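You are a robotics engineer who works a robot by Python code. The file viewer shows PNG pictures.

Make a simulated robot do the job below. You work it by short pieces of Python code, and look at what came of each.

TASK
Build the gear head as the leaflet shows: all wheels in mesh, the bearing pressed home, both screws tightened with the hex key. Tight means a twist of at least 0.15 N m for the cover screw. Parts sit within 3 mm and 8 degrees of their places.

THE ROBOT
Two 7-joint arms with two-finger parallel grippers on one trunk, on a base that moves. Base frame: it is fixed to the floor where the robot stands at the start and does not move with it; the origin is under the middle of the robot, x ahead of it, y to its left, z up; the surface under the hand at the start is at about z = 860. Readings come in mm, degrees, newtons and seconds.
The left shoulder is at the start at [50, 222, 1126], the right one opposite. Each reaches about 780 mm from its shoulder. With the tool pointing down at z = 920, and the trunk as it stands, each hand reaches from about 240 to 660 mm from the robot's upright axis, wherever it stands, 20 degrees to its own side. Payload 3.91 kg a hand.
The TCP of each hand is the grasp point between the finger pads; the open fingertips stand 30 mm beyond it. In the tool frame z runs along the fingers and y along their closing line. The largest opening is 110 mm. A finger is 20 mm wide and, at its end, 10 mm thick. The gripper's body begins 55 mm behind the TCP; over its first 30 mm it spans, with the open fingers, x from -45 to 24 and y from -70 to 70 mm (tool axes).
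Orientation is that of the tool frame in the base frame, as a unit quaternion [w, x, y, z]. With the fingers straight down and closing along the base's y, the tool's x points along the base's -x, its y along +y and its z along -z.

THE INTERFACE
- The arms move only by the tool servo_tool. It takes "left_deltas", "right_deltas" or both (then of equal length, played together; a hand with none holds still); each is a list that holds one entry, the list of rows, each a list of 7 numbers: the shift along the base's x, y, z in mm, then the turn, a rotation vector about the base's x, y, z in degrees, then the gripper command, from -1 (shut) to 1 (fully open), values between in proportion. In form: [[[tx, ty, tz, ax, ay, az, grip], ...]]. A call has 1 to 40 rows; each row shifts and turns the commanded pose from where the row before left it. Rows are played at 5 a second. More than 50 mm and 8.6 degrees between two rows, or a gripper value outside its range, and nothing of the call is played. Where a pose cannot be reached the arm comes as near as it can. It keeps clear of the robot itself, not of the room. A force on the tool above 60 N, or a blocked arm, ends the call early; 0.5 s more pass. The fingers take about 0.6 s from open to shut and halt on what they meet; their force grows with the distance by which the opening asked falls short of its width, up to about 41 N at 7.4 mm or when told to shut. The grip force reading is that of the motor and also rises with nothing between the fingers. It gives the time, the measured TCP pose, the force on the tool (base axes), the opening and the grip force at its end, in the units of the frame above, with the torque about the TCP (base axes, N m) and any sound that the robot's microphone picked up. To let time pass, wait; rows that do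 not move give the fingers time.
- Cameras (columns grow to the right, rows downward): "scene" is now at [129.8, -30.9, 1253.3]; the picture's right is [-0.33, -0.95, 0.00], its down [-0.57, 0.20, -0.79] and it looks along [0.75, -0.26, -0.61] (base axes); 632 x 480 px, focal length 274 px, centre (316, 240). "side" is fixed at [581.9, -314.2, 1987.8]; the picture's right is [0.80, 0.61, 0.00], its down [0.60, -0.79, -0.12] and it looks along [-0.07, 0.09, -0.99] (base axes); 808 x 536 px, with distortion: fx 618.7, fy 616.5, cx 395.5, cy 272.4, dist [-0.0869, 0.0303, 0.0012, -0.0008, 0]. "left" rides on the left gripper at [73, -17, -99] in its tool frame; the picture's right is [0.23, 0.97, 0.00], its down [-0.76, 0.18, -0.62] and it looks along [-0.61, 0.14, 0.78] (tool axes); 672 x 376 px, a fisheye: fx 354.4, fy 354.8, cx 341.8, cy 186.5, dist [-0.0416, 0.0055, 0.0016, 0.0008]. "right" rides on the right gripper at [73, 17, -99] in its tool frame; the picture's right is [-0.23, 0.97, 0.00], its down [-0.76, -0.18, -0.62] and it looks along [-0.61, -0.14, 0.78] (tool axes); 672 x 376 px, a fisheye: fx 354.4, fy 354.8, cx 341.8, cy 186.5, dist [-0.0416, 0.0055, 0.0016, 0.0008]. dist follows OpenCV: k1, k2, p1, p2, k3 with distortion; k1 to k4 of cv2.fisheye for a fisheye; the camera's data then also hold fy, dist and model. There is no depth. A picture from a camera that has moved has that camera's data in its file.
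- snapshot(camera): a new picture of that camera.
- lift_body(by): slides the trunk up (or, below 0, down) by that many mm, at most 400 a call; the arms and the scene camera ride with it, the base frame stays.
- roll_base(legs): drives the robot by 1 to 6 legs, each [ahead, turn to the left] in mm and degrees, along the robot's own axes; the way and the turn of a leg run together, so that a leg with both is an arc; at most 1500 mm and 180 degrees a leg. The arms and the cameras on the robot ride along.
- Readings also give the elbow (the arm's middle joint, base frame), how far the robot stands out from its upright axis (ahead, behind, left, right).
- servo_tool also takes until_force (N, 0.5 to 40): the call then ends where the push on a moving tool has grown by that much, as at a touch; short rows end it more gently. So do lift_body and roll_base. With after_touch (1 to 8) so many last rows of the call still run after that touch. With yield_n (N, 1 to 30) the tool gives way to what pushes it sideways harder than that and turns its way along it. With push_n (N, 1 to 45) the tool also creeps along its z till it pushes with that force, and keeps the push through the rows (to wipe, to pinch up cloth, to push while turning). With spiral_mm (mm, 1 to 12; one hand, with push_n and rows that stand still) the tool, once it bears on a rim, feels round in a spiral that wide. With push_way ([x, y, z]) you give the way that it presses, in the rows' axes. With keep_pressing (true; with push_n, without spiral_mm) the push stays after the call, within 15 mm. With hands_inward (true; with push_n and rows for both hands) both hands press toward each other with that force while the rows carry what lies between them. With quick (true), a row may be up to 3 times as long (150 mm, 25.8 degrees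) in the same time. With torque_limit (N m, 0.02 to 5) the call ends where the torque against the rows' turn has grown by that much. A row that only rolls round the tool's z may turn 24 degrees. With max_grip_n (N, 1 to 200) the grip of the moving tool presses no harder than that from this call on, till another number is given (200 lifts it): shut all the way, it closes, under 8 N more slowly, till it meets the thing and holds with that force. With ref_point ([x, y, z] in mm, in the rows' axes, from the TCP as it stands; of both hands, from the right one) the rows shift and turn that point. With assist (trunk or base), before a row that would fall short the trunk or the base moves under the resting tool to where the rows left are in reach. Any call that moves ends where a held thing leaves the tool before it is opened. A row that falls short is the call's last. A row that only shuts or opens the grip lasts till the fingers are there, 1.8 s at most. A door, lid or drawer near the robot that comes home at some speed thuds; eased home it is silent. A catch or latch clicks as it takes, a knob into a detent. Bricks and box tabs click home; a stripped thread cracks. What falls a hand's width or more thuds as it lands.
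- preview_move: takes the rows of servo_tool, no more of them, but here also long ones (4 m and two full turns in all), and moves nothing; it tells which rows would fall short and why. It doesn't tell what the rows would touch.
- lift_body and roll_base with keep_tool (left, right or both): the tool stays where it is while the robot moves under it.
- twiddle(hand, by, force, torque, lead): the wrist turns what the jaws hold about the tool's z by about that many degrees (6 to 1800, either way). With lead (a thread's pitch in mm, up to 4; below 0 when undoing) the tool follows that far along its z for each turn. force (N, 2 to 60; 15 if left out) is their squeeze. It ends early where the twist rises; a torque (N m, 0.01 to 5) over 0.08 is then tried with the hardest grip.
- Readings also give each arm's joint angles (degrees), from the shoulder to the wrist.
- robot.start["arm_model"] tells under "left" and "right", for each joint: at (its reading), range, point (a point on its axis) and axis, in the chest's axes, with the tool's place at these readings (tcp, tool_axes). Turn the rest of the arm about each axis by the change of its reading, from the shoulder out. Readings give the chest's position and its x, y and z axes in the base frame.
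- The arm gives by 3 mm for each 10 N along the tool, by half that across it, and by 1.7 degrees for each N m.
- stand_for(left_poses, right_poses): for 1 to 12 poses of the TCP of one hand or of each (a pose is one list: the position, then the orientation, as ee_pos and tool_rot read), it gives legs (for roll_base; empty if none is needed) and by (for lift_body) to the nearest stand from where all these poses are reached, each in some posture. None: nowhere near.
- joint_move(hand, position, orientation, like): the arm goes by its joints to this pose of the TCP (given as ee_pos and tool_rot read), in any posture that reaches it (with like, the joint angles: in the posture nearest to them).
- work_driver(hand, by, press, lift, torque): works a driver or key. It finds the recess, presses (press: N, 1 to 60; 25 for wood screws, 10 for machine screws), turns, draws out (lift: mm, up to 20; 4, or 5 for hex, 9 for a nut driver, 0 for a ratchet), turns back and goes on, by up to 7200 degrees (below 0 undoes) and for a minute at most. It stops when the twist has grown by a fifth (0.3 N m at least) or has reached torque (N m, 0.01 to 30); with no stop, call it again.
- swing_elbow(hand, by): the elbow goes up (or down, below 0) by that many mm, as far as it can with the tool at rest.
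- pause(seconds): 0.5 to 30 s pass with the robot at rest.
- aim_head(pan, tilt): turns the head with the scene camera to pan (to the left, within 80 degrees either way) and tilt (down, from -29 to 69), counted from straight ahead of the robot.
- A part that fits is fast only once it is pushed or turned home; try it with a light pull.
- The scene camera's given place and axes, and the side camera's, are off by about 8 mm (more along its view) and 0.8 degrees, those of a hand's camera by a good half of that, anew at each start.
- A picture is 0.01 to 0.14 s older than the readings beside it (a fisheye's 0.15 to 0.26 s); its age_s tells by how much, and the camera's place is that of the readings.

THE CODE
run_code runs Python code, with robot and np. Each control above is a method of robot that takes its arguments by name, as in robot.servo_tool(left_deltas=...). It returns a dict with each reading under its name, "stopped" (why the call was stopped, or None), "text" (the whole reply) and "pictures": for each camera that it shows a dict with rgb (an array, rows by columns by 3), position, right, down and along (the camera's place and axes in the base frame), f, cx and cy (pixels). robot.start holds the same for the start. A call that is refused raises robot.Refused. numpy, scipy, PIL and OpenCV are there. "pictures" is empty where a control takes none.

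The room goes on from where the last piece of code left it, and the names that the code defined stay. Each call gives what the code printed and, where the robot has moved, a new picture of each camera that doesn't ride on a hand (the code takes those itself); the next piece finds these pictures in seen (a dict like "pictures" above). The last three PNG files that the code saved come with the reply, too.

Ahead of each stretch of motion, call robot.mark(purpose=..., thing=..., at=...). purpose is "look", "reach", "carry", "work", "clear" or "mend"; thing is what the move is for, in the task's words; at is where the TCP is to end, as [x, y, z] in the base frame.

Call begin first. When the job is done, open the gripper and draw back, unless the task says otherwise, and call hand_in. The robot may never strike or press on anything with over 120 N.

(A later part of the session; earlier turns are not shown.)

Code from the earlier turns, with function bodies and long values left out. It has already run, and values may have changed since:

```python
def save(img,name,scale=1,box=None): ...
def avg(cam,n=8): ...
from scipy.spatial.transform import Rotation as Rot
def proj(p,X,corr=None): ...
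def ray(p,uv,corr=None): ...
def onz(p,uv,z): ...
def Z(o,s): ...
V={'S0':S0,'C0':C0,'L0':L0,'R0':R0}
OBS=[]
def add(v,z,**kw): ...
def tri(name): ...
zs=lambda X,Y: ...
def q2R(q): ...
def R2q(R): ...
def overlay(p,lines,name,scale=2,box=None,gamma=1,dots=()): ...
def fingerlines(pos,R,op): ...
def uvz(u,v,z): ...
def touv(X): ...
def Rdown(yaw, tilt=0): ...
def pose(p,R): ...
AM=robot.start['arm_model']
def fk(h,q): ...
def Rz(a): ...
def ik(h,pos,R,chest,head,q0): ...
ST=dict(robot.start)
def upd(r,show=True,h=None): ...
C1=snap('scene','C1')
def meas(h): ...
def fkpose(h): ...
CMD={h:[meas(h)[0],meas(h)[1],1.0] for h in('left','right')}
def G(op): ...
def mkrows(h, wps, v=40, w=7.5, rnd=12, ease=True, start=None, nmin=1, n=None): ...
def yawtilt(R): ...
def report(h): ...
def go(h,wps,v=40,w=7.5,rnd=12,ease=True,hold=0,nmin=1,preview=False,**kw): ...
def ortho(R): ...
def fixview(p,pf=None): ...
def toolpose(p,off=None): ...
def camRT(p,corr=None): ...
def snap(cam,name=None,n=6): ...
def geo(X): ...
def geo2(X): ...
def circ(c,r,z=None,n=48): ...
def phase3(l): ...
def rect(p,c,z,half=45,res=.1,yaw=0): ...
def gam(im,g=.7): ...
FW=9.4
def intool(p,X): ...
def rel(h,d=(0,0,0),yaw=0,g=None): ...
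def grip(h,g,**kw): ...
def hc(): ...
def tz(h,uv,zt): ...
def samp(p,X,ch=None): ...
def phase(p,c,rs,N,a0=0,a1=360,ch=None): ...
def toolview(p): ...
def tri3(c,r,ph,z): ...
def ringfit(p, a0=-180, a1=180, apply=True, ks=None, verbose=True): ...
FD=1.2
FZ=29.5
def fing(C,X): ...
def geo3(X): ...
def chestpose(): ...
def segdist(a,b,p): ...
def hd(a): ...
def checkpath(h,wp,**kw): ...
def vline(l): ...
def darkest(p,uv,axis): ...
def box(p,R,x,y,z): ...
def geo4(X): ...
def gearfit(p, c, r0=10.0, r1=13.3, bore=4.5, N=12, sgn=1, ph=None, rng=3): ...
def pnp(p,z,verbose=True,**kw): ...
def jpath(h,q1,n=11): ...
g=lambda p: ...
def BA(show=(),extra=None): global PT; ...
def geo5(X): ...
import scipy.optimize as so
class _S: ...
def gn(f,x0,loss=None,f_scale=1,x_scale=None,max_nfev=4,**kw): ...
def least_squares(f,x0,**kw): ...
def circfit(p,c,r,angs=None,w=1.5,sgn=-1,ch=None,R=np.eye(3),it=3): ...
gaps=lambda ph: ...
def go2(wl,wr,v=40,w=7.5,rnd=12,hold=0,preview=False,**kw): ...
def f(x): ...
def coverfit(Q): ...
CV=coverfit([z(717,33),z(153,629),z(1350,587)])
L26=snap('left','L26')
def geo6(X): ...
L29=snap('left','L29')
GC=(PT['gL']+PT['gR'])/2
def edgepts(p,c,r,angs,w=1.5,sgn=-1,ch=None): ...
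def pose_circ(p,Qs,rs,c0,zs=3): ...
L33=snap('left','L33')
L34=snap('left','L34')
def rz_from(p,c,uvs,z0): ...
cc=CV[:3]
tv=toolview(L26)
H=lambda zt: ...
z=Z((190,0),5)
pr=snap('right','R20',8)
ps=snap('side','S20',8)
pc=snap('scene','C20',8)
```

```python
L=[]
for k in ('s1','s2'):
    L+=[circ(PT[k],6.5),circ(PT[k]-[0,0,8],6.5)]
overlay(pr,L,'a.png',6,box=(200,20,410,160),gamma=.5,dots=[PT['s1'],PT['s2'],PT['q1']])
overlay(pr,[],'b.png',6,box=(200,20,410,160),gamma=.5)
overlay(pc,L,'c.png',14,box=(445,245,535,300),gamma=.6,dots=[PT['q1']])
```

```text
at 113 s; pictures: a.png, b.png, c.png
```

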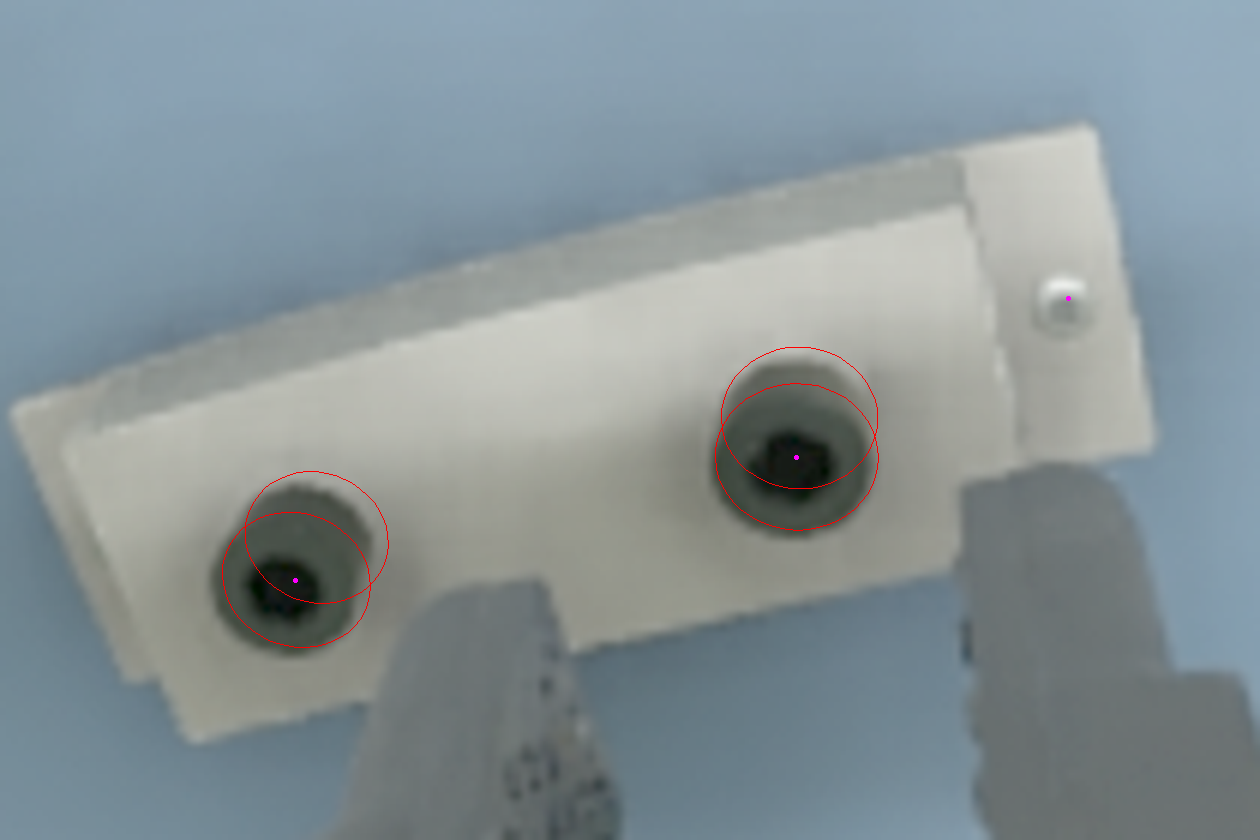

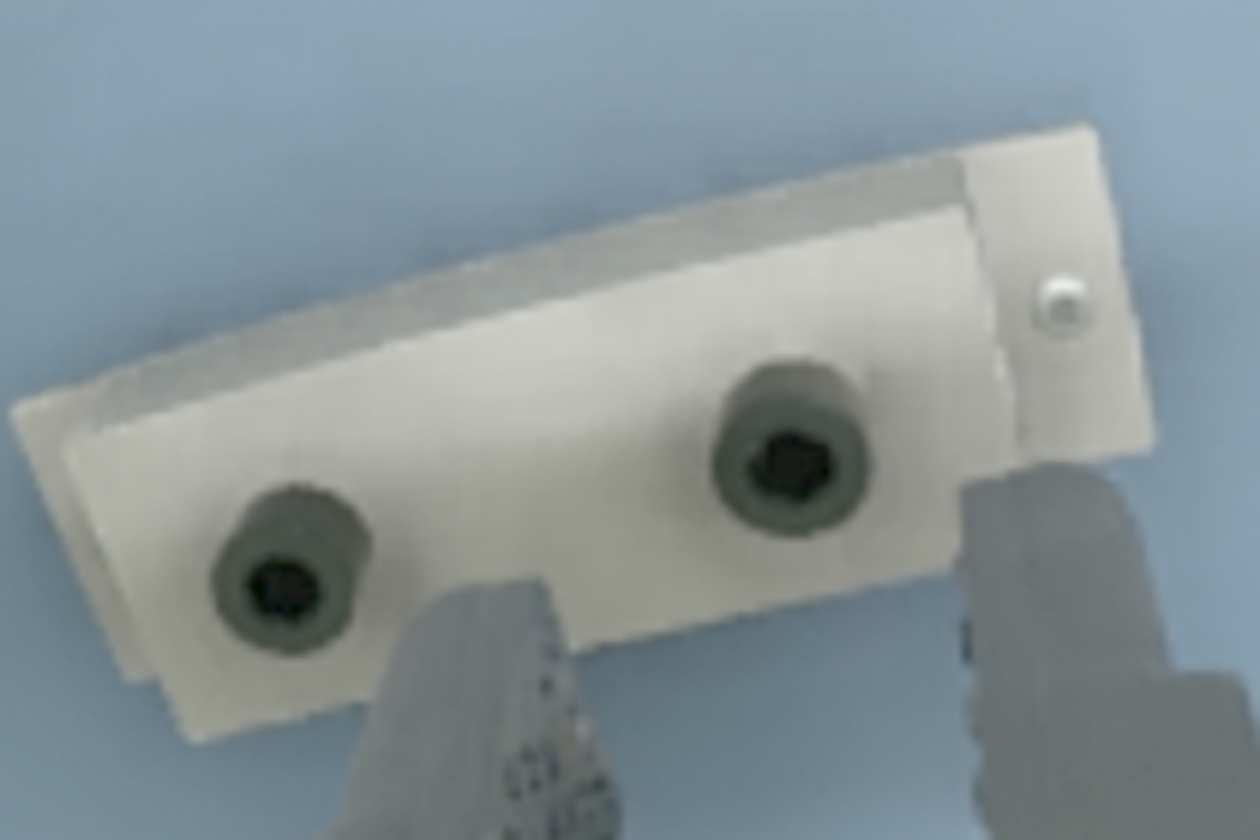

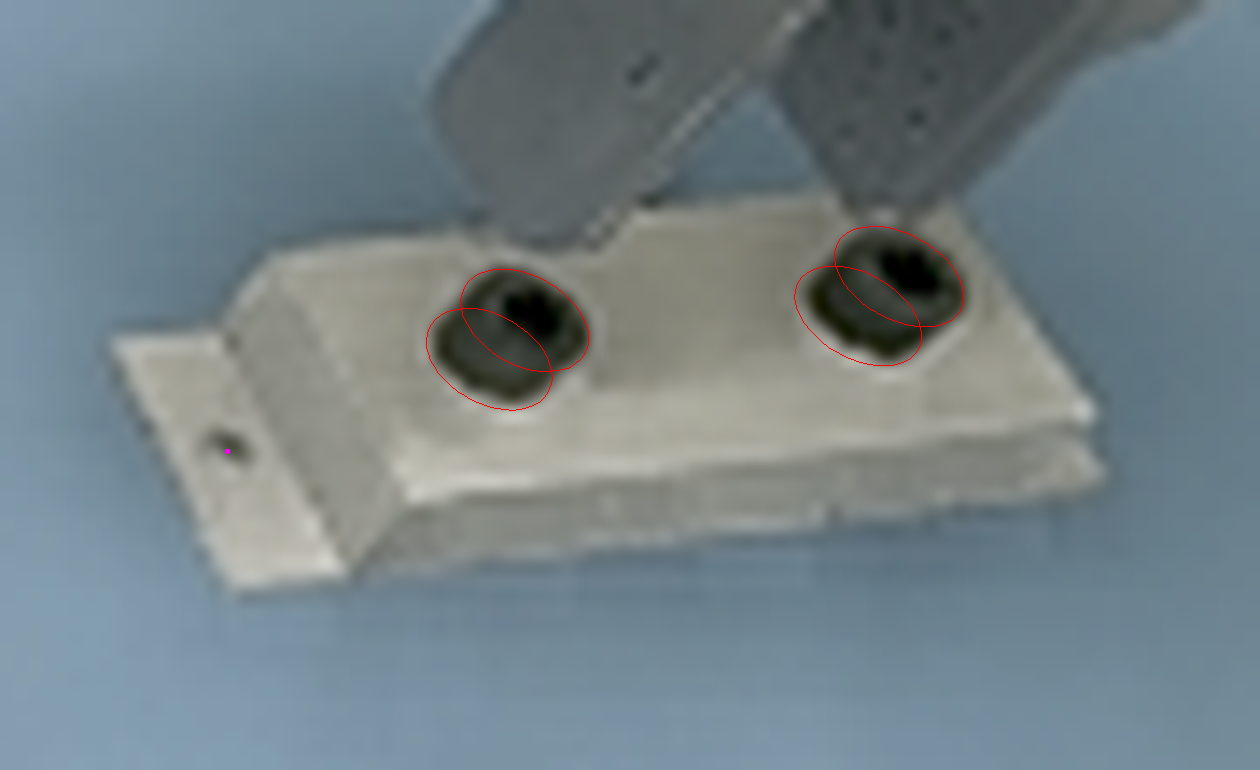

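```python
overlay(pc,[],'a.png',9,box=(250,195,390,305),gamma=.7,dots=[PT[k] for k in('bFL','bFR','gL','gR','dN')])
overlay(pr,[],'b.png',5,box=(540,40,672,230),gamma=.7,dots=[PT[k] for k in('bFR','bBR')])
overlay(pr,[],'c.png',11,box=(120,195,235,285),gamma=.6,dots=[PT[k] for k in('kt','ks','k1','k2')])
for o in OBS:
    if o[1] in('s1','s2','q1','kt','ks','k1','k2'): print(o[0],o[1],(proj(V[o[0]],PT[o[1]])-o[2]).round(2),o[3])
print(FW,FD,FZ)
```

```text
S0 s1 [-0.02 -0.07] 0.4
S0 s2 [-0.04 -0.07] 0.4
S0 kt [-0.07 -0.08] 0.7
S0 ks [0.53 0.16] 0.7
S0 k1 [0.02 0.05] 0.4
S0 k2 [-0.1   0.05] 0.4
S0 q1 [-0.2   0.06] 0.4
C0 s1 [-0.03  0.06] 1.5
C0 s2 [-0.39 -0.24] 1.5
C0 kt [0.09 0.21] 0.7
C0 ks [ 0.35 -0.22] 0.7
C0 k1 [-0.14 -0.16] 0.4
C0 k2 [-0.15 -0.12] 0.4
C0 q1 [0.13 0.49] 0.4
R0 s1 [-0.03  0.1 ] 0.4
R0 s2 [0.06 0.18] 0.4
R0 kt [0.08 0.24] 0.7
R0 ks [-0.05 -0.34] 0.7
R0 k1 [-0.1  -0.19] 0.4
R0 k2 [-0.01 -0.11] 0.4
R0 q1 [-0.19  0.2 ] 0.4
R2 s1 [-0.   -0.04] 0.5
R2 s2 [-0.09 -0.06] 0.5
R2 q1 [ 0.21 -0.  ] 0.4
9.4 1.2 29.5
at 113 s; pictures: a.png, b.png, c.png
```

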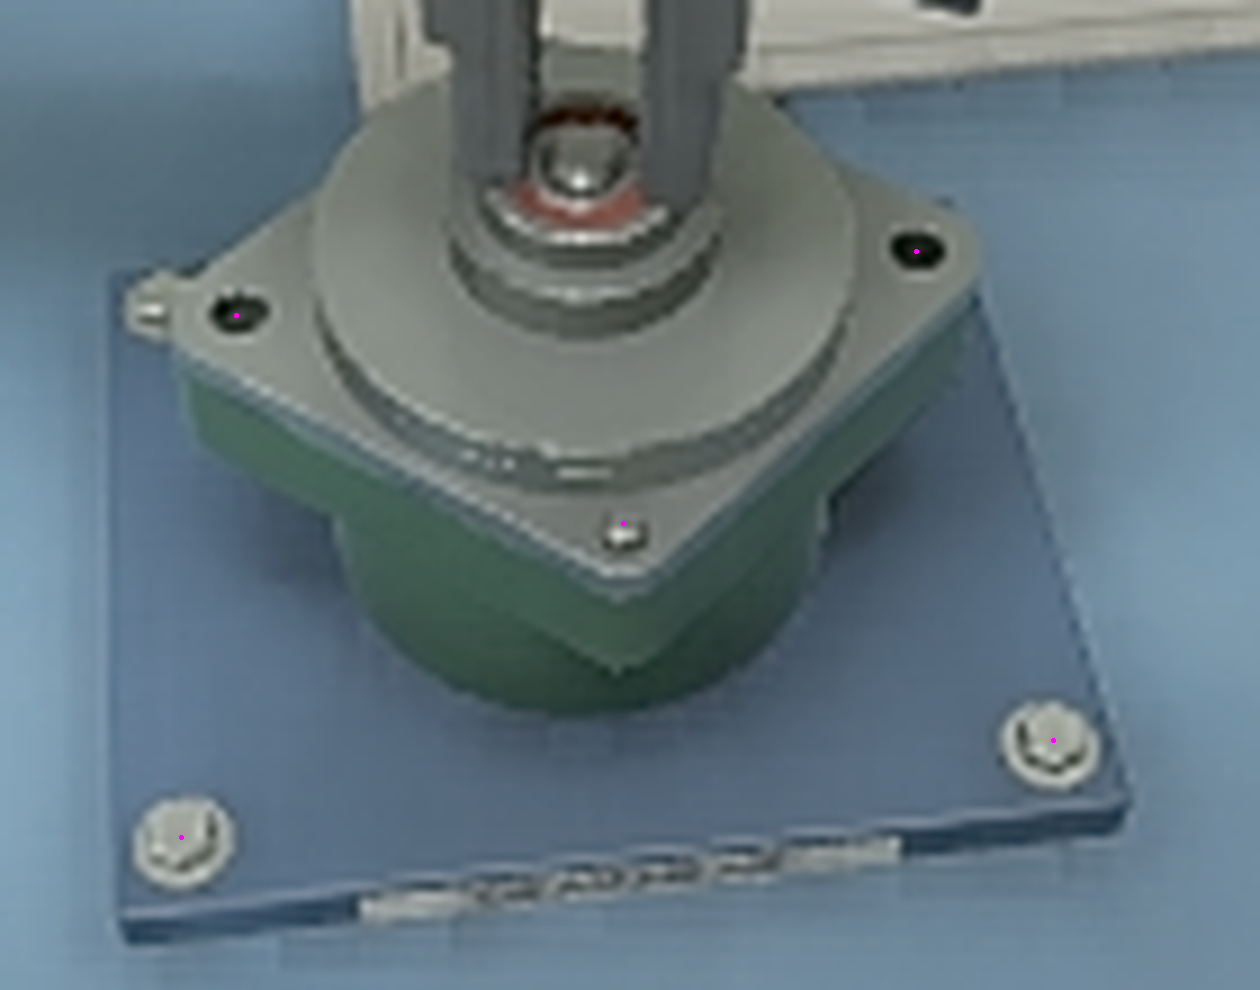

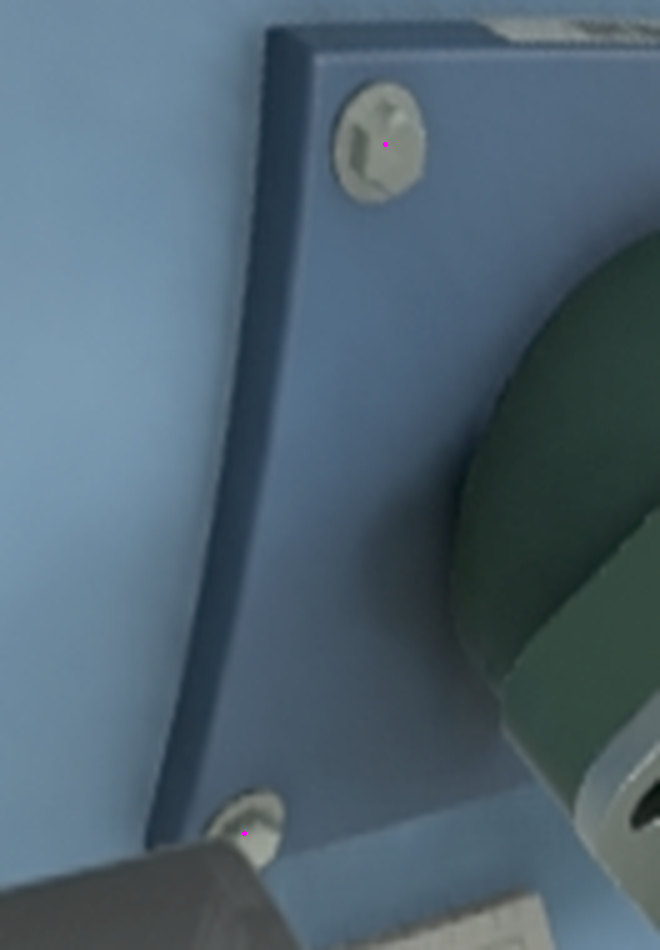

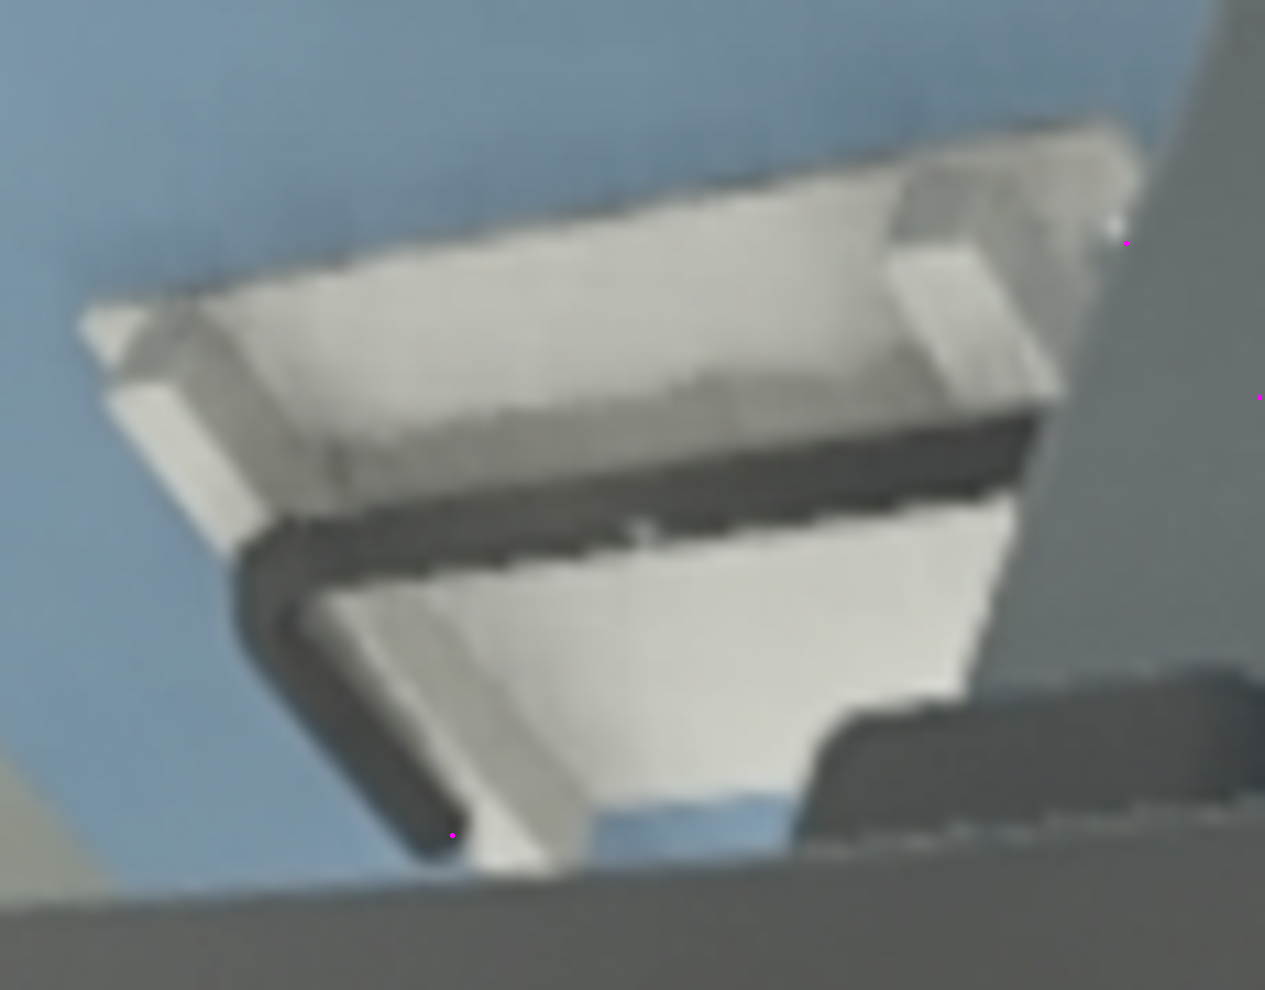

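```python
add('R20',Z((200,20),6),s1=(791,466,.3),s2=(283,590,.3),q1=(1063,308,.5),hA=(964,206,.5),hB=(60,440,.6),hC=(188,747,.6))
add('R20',Z((540,40),5),bFR=(387,148,.6),bBR=(248,834,1))
add('C20',Z((445,245),14),s1=(528,317,.3),s2=(905,274,.3),q1=(228,447,.4),hA=(409,503,.4),hB=(1100,416,.4),hC=(945,188,.8))
add('C20',Z((250,195),9),bFL=(182,838,.4),bFR=(1052,741,.4),gL=(239,314,.3),gR=(917,250,.3))
BA(['s1','s2','q1','hA','hB','hC','gL','gR'],geo6)
for k in ('s1','s2','hA','hB','hC'): print(k,touv(PT[k]),intool(pr,PT[k]))
print(toolpose(pr)[0],CMD['right'][0],meas('right')[0],fkpose('right')[0])
print(AM['right']['range'],AM['left']['range'])
```

```text
rms 0.47 max 2.16
side [ 1.92  1.62 -4.52  0.32  0.07  0.33] [2.4  3.17 1.15 0.17 0.13 0.07]
scene [-1.04  1.11 -2.88 -0.26  0.28 -0.45] [0.85 1.08 0.75 0.14 0.1  0.08]
left [ 1.11 -1.02  2.88 -0.52  0.2  -0.23] [0.27 0.28 0.33 0.1  0.08 0.06]
right [ 5.14  1.39  7.89 -0.4  -0.11 -0.14] [0.29 0.31 0.37 0.11 0.09 0.07]
R20 [ 0.08  0.39 -0.63  0.01 -0.   -0.01]
C20 [-0.01  0.14  0.04  0.    0.   -0.  ]
  outlier R8 hL [-0.12  0.5 ]
  outlier R8 dN [ 0.17 -0.76]
s1 [ 374.68 -404.49  885.78] [0.44 0.44 0.76]
s2 [ 356.7  -444.51  885.79] [0.44 0.56 0.76]
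q1 [ 384.55 -382.65  863.01] [0.46 0.42 0.81]
hA [ 367.61 -381.82  877.61] [0.51 0.5  1.21]
hB [ 334.57 -453.28  879.05] [0.52 1.57 2.24]
hC [ 363.48 -467.03  879.43] [1.01 2.58 3.56]
gL [ 563.44 -157.7   935.81] [0.44 0.35 0.65]
gR [ 518.16 -257.96  935.81] [0.38 0.41 0.64]
s1 [ 508.46 -213.23  885.78] [-0.61 -0.53 60.9 ]
s2 [ 508.65 -257.1   885.79] [ -0.85 -44.4   60.81]
hA [ 492.65 -195.51  877.61] [15.23 17.15 69.09]
hB [ 492.14 -274.24  879.05] [ 15.65 -61.57  67.49]
hC [ 524.14 -274.79  879.43] [-16.36 -62.08  67.15]
[ 374.22 -403.84  946.69] [ 374.42 -404.33  945.  ] [ 374.8 -404.9  947.7] [ 374.21 -403.85  947.99]
[[-66.0, 170.0], [-23.0, 147.0], [-147.0, 147.0], [2.0, 144.0], [-164.0, 164.0], [-115.0, 115.0], [-172.0, 172.0]] [[-66.0, 170.0], [-23.0, 147.0], [-147.0, 147.0], [2.0, 144.0], [-164.0, 164.0], [-115.0, 115.0], [-172.0, 172.0]]
at 113 s; pictures: none, as the robot has not moved
```

```python
ch,he=chestpose(); print(ch,he)
qR=np.array(ST['right_joint angles']); qL=np.array(ST['left_joint angles'])
U_=hd(-24.44); V_=hd(65.56)
pk=uvz(593,-338,900)
for hdg,q0 in((-114.44,qR+[0,0,0,0,0,0,90]),(65.56,qR+[0,0,0,0,0,0,270])):
    q,e,pts=ik('right',pk,Rdown(hdg),ch,he,q0); print('pick',hdg,q.round(0),round(e,1),touv(pts[3]).round(0))
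qpickA=ik('right',pk,Rdown(-114.44),ch,he,qR+[0,0,0,0,0,0,90])[0]
def hand_poses(P,az,el,roll,sgn=1):
    # key axis a (bend->tip): heading az, el deg below horizontal
    a=hd(az)*np.cos(np.radians(el))-np.array([0,0,1])*np.sin(np.radians(el))
    zr=-hd(az)*np.sin(np.radians(el))-np.array([0,0,1])*np.cos(np.radians(el))
    zr=Rot.from_rotvec(a*np.radians(roll)).apply(zr)
    Rr=np.c_[a,np.cross(zr,a),zr]
    Rl=np.c_[np.cross(sgn*zr,a),sgn*zr,a]
    return (P-25*zr,Rr),(P-a*61,Rl)
for uv in((500,-120,1000),(520,-80,1020),(560,-120,980)):
  for az in(-150,-120,-90):
    for el in(45,65,90):
        (pr_,Rr),(pl_,Rl)=hand_poses(uvz(*uv),az,el,0,1)
        q,e,pts=ik('right',pr_,Rr,ch,he,qpickA+[0,0,0,0,0,0,170])
        q2,e2,pts2=ik('left',pl_,Rl,ch,he,qL)
        print(uv,az,el,'R',q.round(0),round(e),'L',q2.round(0),round(e2))
```

```text
[ 226.5    0.3 1129.7] -50.0
pick -114.44 [ 83.  37. -86.  76. -96.  88. -77.] 0.0 [ 308. -383. 1100.]
pick 65.56 [ 83.  37. -86.  76. -96.  88. 103.] 0.0 [ 308. -383. 1100.]
(500, -120, 1000) -150 45 R [ 80.  61. -74. 130. -79.  55. 166.] 0 L [ 78.  33. -66. 112. 104. -68.  66.] 0
(500, -120, 1000) -150 65 R [ 71.  71. -78. 131. -61.  31. 138.] 0 L [ 91.  21. -72. 105. 102. -83.  76.] 0
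(500, -120, 1000) -150 90 R [ 21.  63. -40. 125. -32.  31.  94.] 0 L [ 102.    3.  -79.   91.  102. -101.   81.] 0
(500, -120, 1000) -120 45 R [ 79.  51. -72. 112. -58.  72. 127.] 0 L [ 81.  35. -70. 131.  75. -66. 117.] 0
(500, -120, 1000) -120 65 R [ 66.  55. -68. 108. -43.  67. 110.] 0 L [ 95.  21. -75. 116.  91. -81. 116.] 0
(500, -120, 1000) -120 90 R [ 47.  52. -58. 101. -25.  69.  91.] 0 L [103.   3. -81.  91. 103. -99. 110.] 0
(500, -120, 1000) -90 45 R [ 80.  37. -72.  94. -52.  95. 103.] 0 L [ 81.  18. -71. 138.  52. -94. 160.] 0
(500, -120, 1000) -90 65 R [ 71.  36. -68.  85. -41.  98.  96.] 0 L [ 97.  15. -76. 119.  81. -90. 155.] 0
(500, -120, 1000) -90 90 R [ 59.  31. -63.  75. -27. 103.  91.] 0 L [105.   3. -83.  91. 105. -97. 140.] 0
(520, -80, 1020) -150 45 R [ 119.   50. -113.  129.  -68.   34.  169.] 0 L [ 79.  40. -63. 114. 111. -71.  62.] 0
(520, -80, 1020) -150 65 R [ 71.  61. -74. 132. -78.  33. 159.] 0 L [ 92.  28. -69. 109. 106. -86.  73.] 0
(520, -80, 1020) -150 90 R [ 32.  58. -48. 128. -46.  24. 110.] 0 L [ 103.   11.  -77.   97.  105. -103.   80.] 0
(520, -80, 1020) -120 45 R [ 81.  43. -71. 110. -60.  71. 135.] 0 L [ 84.  45. -67. 134.  85. -63. 110.] 0
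(520, -80, 1020) -120 65 R [ 68.  48. -66. 108. -47.  64. 118.] 0 L [ 97.  30. -72. 120.  96. -82. 112.] 0
(520, -80, 1020) -120 90 R [ 48.  45. -55. 103. -32.  63.  99.] 0 L [ 105.   11.  -79.   97.  107. -101.  109.] 0
(520, -80, 1020) -90 45 R [ 82.  29. -71.  91. -53.  94. 108.] 0 L [ 93.  31. -74. 141.  64. -84. 161.] 6
(520, -80, 1020) -90 65 R [ 72.  29. -67.  83. -42.  96. 101.] 0 L [101.  24. -74. 124.  87. -89. 151.] 0
(520, -80, 1020) -90 90 R [ 60.  26. -61.  75. -29.  99.  96.] 0 L [107.  11. -82.  97. 108. -99. 138.] 0
(560, -120, 980) -150 45 R [ 76.  51. -72. 118. -83.  56. 163.] 0 L [ 75.  34. -66. 101. 107. -71.  53.] 0
(560, -120, 980) -150 65 R [ 66.  59. -73. 119. -66.  35. 139.] 0 L [ 88.  23. -73.  97. 101. -84.  64.] 0
(560, -120, 980) -150 90 R [ 28.  50. -42. 113. -44.  36. 101.] 0 L [  99.    6.  -82.   85.   98. -100.   70.] 0
(560, -120, 980) -120 45 R [ 77.  41. -71.  98. -62.  75. 123.] 0 L [ 79.  40. -72. 122.  80. -59. 102.] 0
(560, -120, 980) -120 65 R [ 64.  43. -65.  93. -48.  71. 108.] 0 L [ 91.  26. -76. 109.  90. -79. 104.] 0
(560, -120, 980) -120 90 R [ 48.  38. -54.  84. -33.  75.  93.] 0 L [100.   6. -83.  85.  99. -99. 100.] 0
(560, -120, 980) -90 45 R [ 79.  26. -71.  76. -58.  99.  96.] 0 L [ 77.  28. -71. 133.  51. -84. 149.] 0
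(560, -120, 980) -90 65 R [ 71.  23. -66.  64. -47. 105.  90.] 0 L [ 93.  21. -78. 115.  78. -86. 143.] 0
(560, -120, 980) -90 90 R [ 65.  18. -68.  49. -29. 112.  84.] 0 L [101.   7. -84.  85. 100. -98. 130.] 0
at 113 s; pictures: none, as the robot has not moved
```

```python
pw=uvz(565,310,1045)
robot.mark(purpose='clear',thing='bearing',at=[float(x) for x in pw])
go('left',[(CMD['left'][0]+[0,0,45],None,G(18)),(pw,Rdown(-32),G(24))],v=35,rnd=10)
p=np.array([374.8,-404.9,909.3])
robot.mark(purpose='reach',thing='first screw',at=[float(x) for x in p])
go('right',[(p,None,G(22))],v=14,hold=2)
pr=snap('right','R21',8); pc=snap('scene','C21',8)
L=[]
for k in ('s1','s2'):
    L+=[circ(PT[k],6.5),circ(PT[k]-[0,0,8],6.5)]
overlay(pr,L,'a.png',5,box=(190,60,450,230),gamma=.5,dots=[PT[k] for k in('s1','s2','q1','hA','hB','hC')])
overlay(pc,[],'c.png',14,box=(445,235,535,300),gamma=.6,dots=[PT['q1']])
overlay(pc,[circ((540.8,-207.7,963),16),circ((540.8,-207.7,957),21.5)],'b.png',12,box=(265,190,365,275),gamma=.7)
```

```text
clock: 115.6 | left_ee_pos: [641.6, 47.2, 1044.9] | left_tool_rot: [-0.002, 0.276, 0.961, -0.001] | left_wrist_force: [-0.2, 0.2, -0.1] | left_wrist_torque: [-0.01, -0.02, 0.02] | left_opening: 22.2 | left_gripper_force: 0.1 | left_joint angles: [96.6, 99.3, -68.2, 138.8, 111.7, -108.9, 61.1] | left joints allow a turn about the tool's z of: [230.0, -110.0] | robot x, y, heading: [229.4, 0.1, -49.9] | chest position: [226.6, 0.2, 1130.2]
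  cmd [ 642.63   48.46 1045.  ] meas-cmd [-1.03 -1.26 -0.1 ] fk-cmd [-2.04 -0.99  0.03] rot [-0.05  0.25 -0.05] yaw -32.05
clock: 116.9 | right_ee_pos: [375.3, -404.2, 911.5] | right_tool_rot: [0.0, 0.212, 0.977, 0.001] | right_wrist_force: [-0.7, -0.4, 0.2] | right_mean force: [0.72, 0.03, 0.22] | right_wrist_torque: [0.02, 0.0, 0.03] | right_opening: 23.1 | right_gripper_force: 0.1 | right_joint angles: [81.6, 42.3, -85.4, 111.0, -96.0, 91.2, -137.1] | right joints allow a turn about the tool's z of: [310.0, -30.0] | robot x, y, heading: [229.4, 0.1, -49.9] | chest position: [226.6, 0.2, 1130.2]
  cmd [ 374.8 -404.9  909.3] meas-cmd [0.5 0.7 2.2] fk-cmd [-0.7  -0.04  2.38] rot [ 0.11 -0.02 -0.09] yaw -24.49
at 117 s; pictures: scene, side, a.png, c.png, b.png
```

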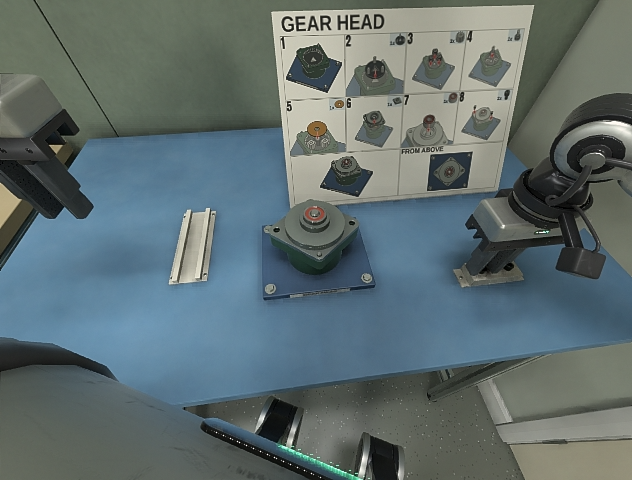

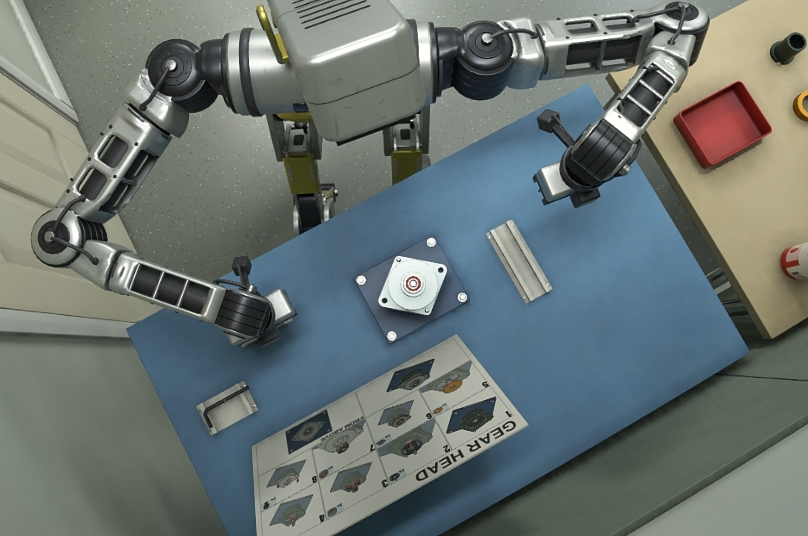

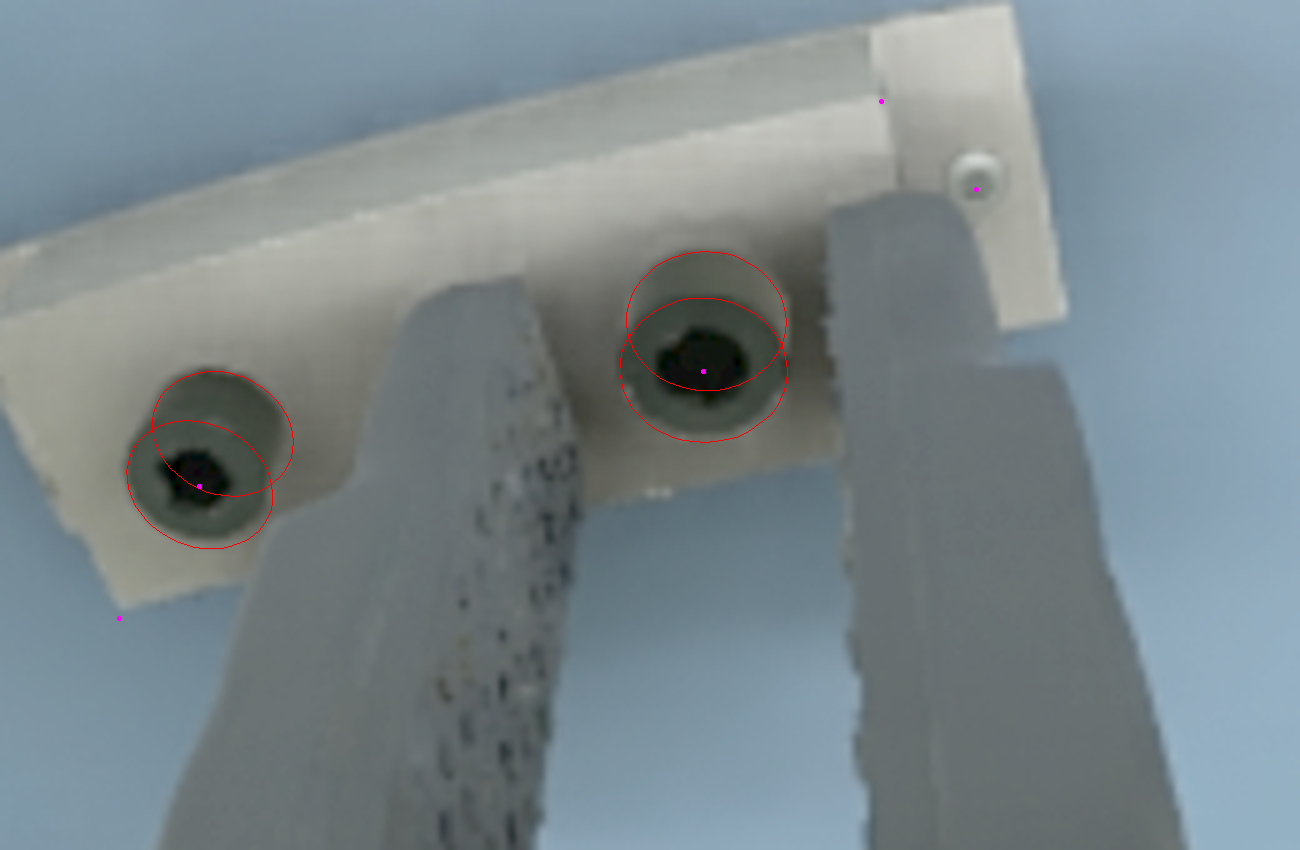

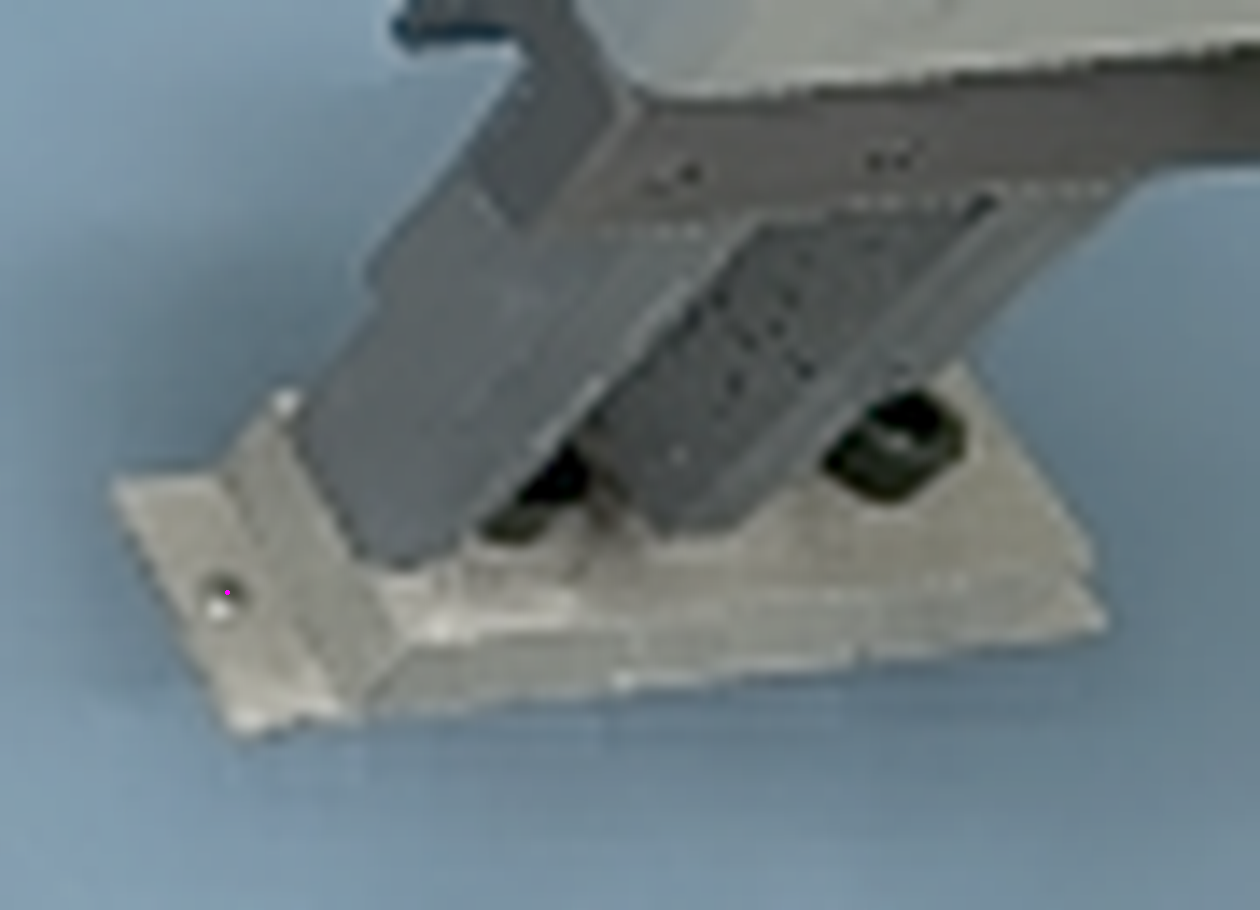

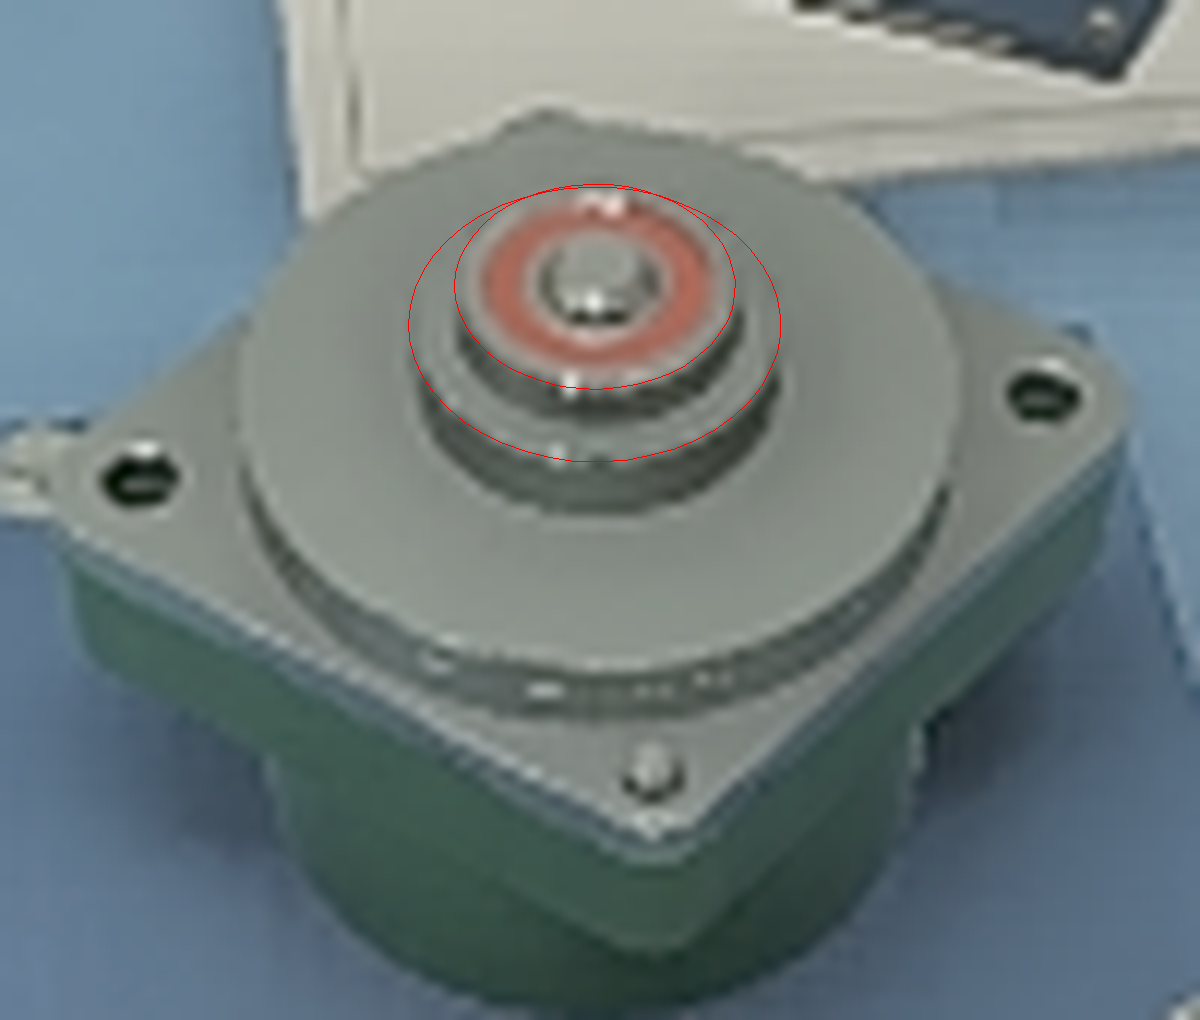

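```python
add('R21',Z((190,60),5),s1=(703,362,.3),s2=(197,478,.3),q1=(976,183,.5),hA=(883,94,.5),hC=(121,611,.6))
BA(['s1','s2','q1','hA','hC'],geo6)
print(toolpose(pr)[0],intool(pr,PT['s1']))
```

```text
rms 0.47 max 2.16
side [ 1.84  1.76 -4.55  0.33  0.07  0.35] [2.38 3.16 1.12 0.17 0.12 0.07]
scene [-1.06  1.08 -2.92 -0.27  0.28 -0.43] [0.85 1.07 0.74 0.14 0.1  0.08]
left [ 1.12 -1.01  2.88 -0.52  0.19 -0.22] [0.27 0.28 0.33 0.1  0.08 0.06]
right [ 5.14  1.46  7.9  -0.38 -0.11 -0.12] [0.29 0.31 0.37 0.11 0.09 0.07]
C20 [-0.02  0.14  0.02  0.   -0.   -0.  ]
R21 [ 0.4  -0.25  0.19 -0.    0.    0.  ]
  outlier R8 dN [ 0.17 -0.76]
s1 [ 374.54 -404.39  885.64] [0.4  0.4  0.72]
s2 [ 356.53 -444.47  885.65] [0.39 0.54 0.72]
q1 [ 384.46 -382.6   862.92] [0.43 0.37 0.78]
hA [ 367.52 -381.63  877.74] [0.48 0.42 1.13]
hC [ 363.56 -467.16  878.84] [0.83 2.01 2.52]
[ 374.64 -404.81  911.39] [ 0.26  0.27 25.75]
at 117 s; pictures: none, as the robot has not moved
```

```python
go('right',[rel('right',(-0.1,0.4,-1.3),g=-1)],max_grip_n=28,hold=4)
pr=snap('right','R22',6)
overlay(pr,[circ(PT['s1'],6.5)],'a.png',5,box=(190,60,450,230),gamma=.5,dots=[PT[k] for k in('s1','s2','q1','hA','hB','hC')])
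```

```text
clock: 118.0 | right_ee_pos: [375.3, -404.3, 909.7] | right_tool_rot: [0.001, 0.212, 0.977, 0.001] | right_wrist_force: [-0.1, 0.7, 3.3] | right_mean force: [-0.48, -0.19, 1.86] | right_wrist_torque: [-0.03, 0.01, 0.01] | right_opening: 11.3 | right_gripper_force: 25.5 | right_joint angles: [81.5, 42.3, -85.4, 111.0, -96.3, 91.1, -137.1] | right joints allow a turn about the tool's z of: [310.0, -30.0] | robot x, y, heading: [229.4, 0.1, -49.9] | chest position: [226.5, 0.4, 1130.2]
  cmd [ 374.7 -404.5  908. ] meas-cmd [0.6 0.2 1.7] fk-cmd [-0.31 -0.87  3.14] rot [ 0.09 -0.14 -0.09] yaw -24.49
at 118 s; pictures: scene, side, a.png
```

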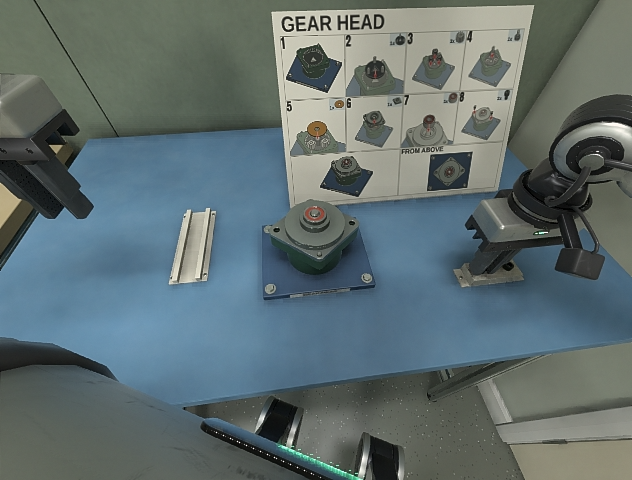

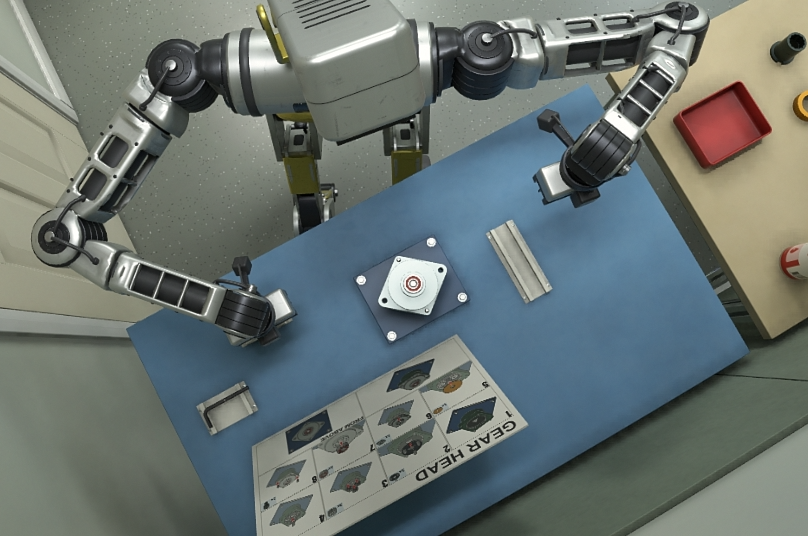

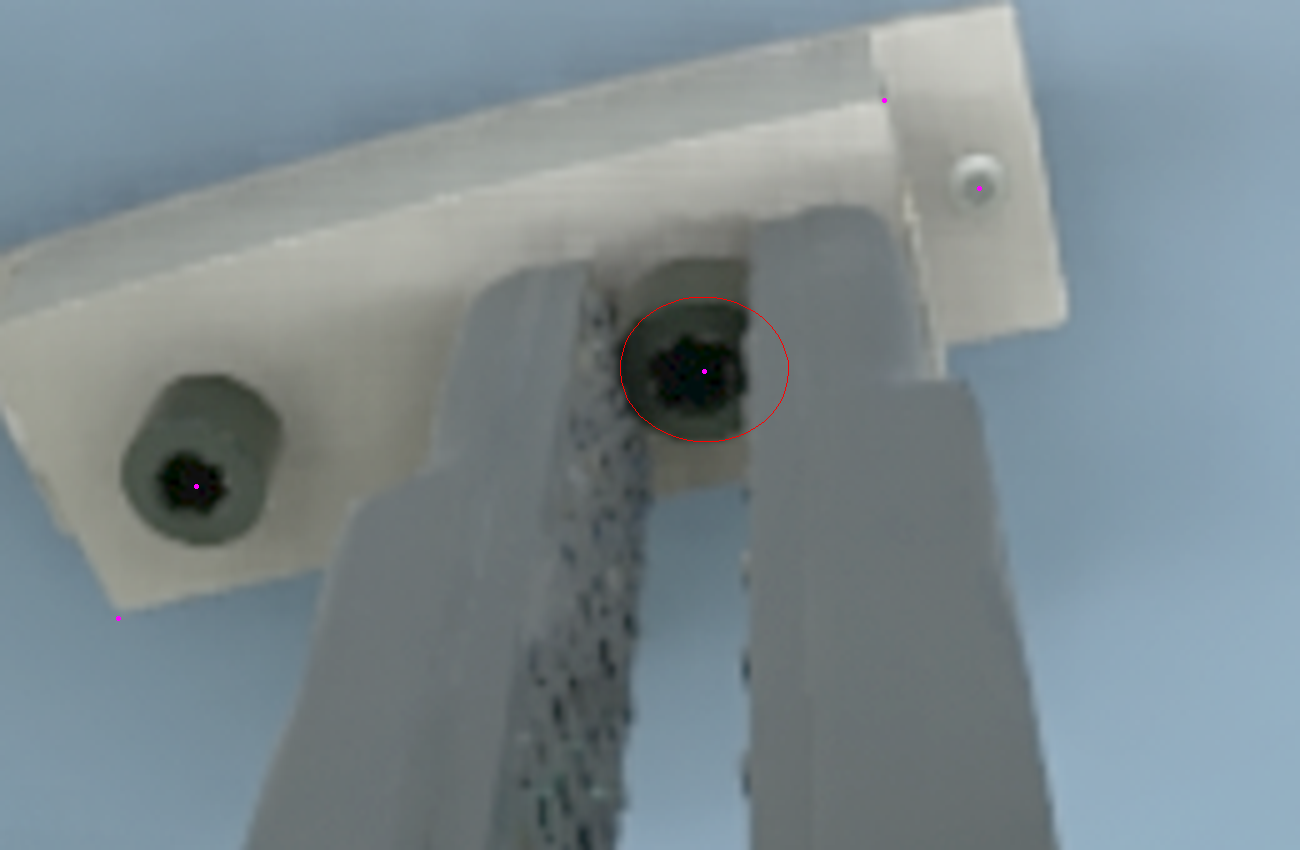

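```python
pnp(pr,Z((190,60),5),s2=(192,484,.3),q1=(978,186,.5),hA=(885,98,.5),hC=(117,616,.6))
print(intool(pr,PT['s1']))
p1=np.r_[PT['gL'][:2],991]
robot.mark(purpose='carry',thing='first screw',at=[float(p1[0]),float(p1[1]),978.])
c=CMD['right'][0].copy()
go('right',[(c+[0,0,24],None,None)],v=10)
wp=[(uvz(515,-170,985),Rdown(-45),None),(uvz(555,20,1030),Rdown(-100),None),(p1+[0,0,25],Rdown(-114.44),None),(p1,None,None)]
if ST['right_opening']>10:
    go('right',wp,v=35,rnd=10,hold=2)
pr=snap('right','R23',8); pc=snap('scene','C23',8)
overlay(pr,[circ(PT['gL'],4.4)],'a.png',4,box=(180,30,480,270),gamma=.6,dots=[PT[k] for k in('gL','dN','dF','bFL','bBL')])
overlay(pc,[circ(PT['gL'],4.4)],'b.png',12,box=(255,190,365,275),gamma=.7,dots=[PT[k] for k in('gL','dN','gR')])
overlay(pr,[],'c.png',2,gamma=.6,dots=[PT[k] for k in('gL','dN','dF','bFL','bBL')])
```

```text
off [ 0.41 -0.13 -0.3  -0.01  0.    0.04] res [ 0.65  0.22  0.08 -0.17 -0.63 -0.34 -0.51  0.27] tool [ 374.8  -404.89  910.03]
[ 0.5   0.32 24.39]
clock: 119.1 | right_ee_pos: [374.8, -405.5, 934.4] | right_tool_rot: [0.001, 0.212, 0.977, 0.001] | right_wrist_force: [0.1, 0.5, 1.0] | right_wrist_torque: [-0.02, 0.0, 0.01] | right_opening: 11.3 | right_gripper_force: 25.0 | right_joint angles: [83.8, 42.3, -83.7, 111.3, -93.5, 93.6, -136.9] | right joints allow a turn about the tool's z of: [310.0, -30.0] | robot x, y, heading: [229.4, 0.1, -49.9] | chest position: [226.6, 0.2, 1130.2]
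  cmd [ 374.7 -404.5  932. ] meas-cmd [ 0.1 -1.   2.4] fk-cmd [-0.47 -0.87  2.21] rot [ 0.09 -0.14 -0.09] yaw -24.49
clock: 122.6 | right_ee_pos: [563.1, -158.9, 993.5] | right_tool_rot: [0.0, 0.84, 0.542, 0.0] | right_wrist_force: [0.0, 0.5, -0.1] | right_mean force: [0.49, -0.12, -0.57] | right_wrist_torque: [0.02, 0.01, 0.0] | right_opening: 11.3 | right_gripper_force: 25.0 | right_joint angles: [96.0, -13.7, -85.6, 79.1, -84.8, 94.0, -22.5] | right joints allow a turn about the tool's z of: [200.0, -150.0] | robot x, y, heading: [229.4, 0.1, -49.9] | chest position: [226.6, 0.3, 1130.1]
  cmd [ 563.42 -157.68  991.  ] meas-cmd [-0.32 -1.22  2.5 ] fk-cmd [-1.47 -0.17  2.32] rot [0.  0.  0.1] yaw -114.34
at 123 s; pictures: scene, side, a.png, b.png, c.png
```

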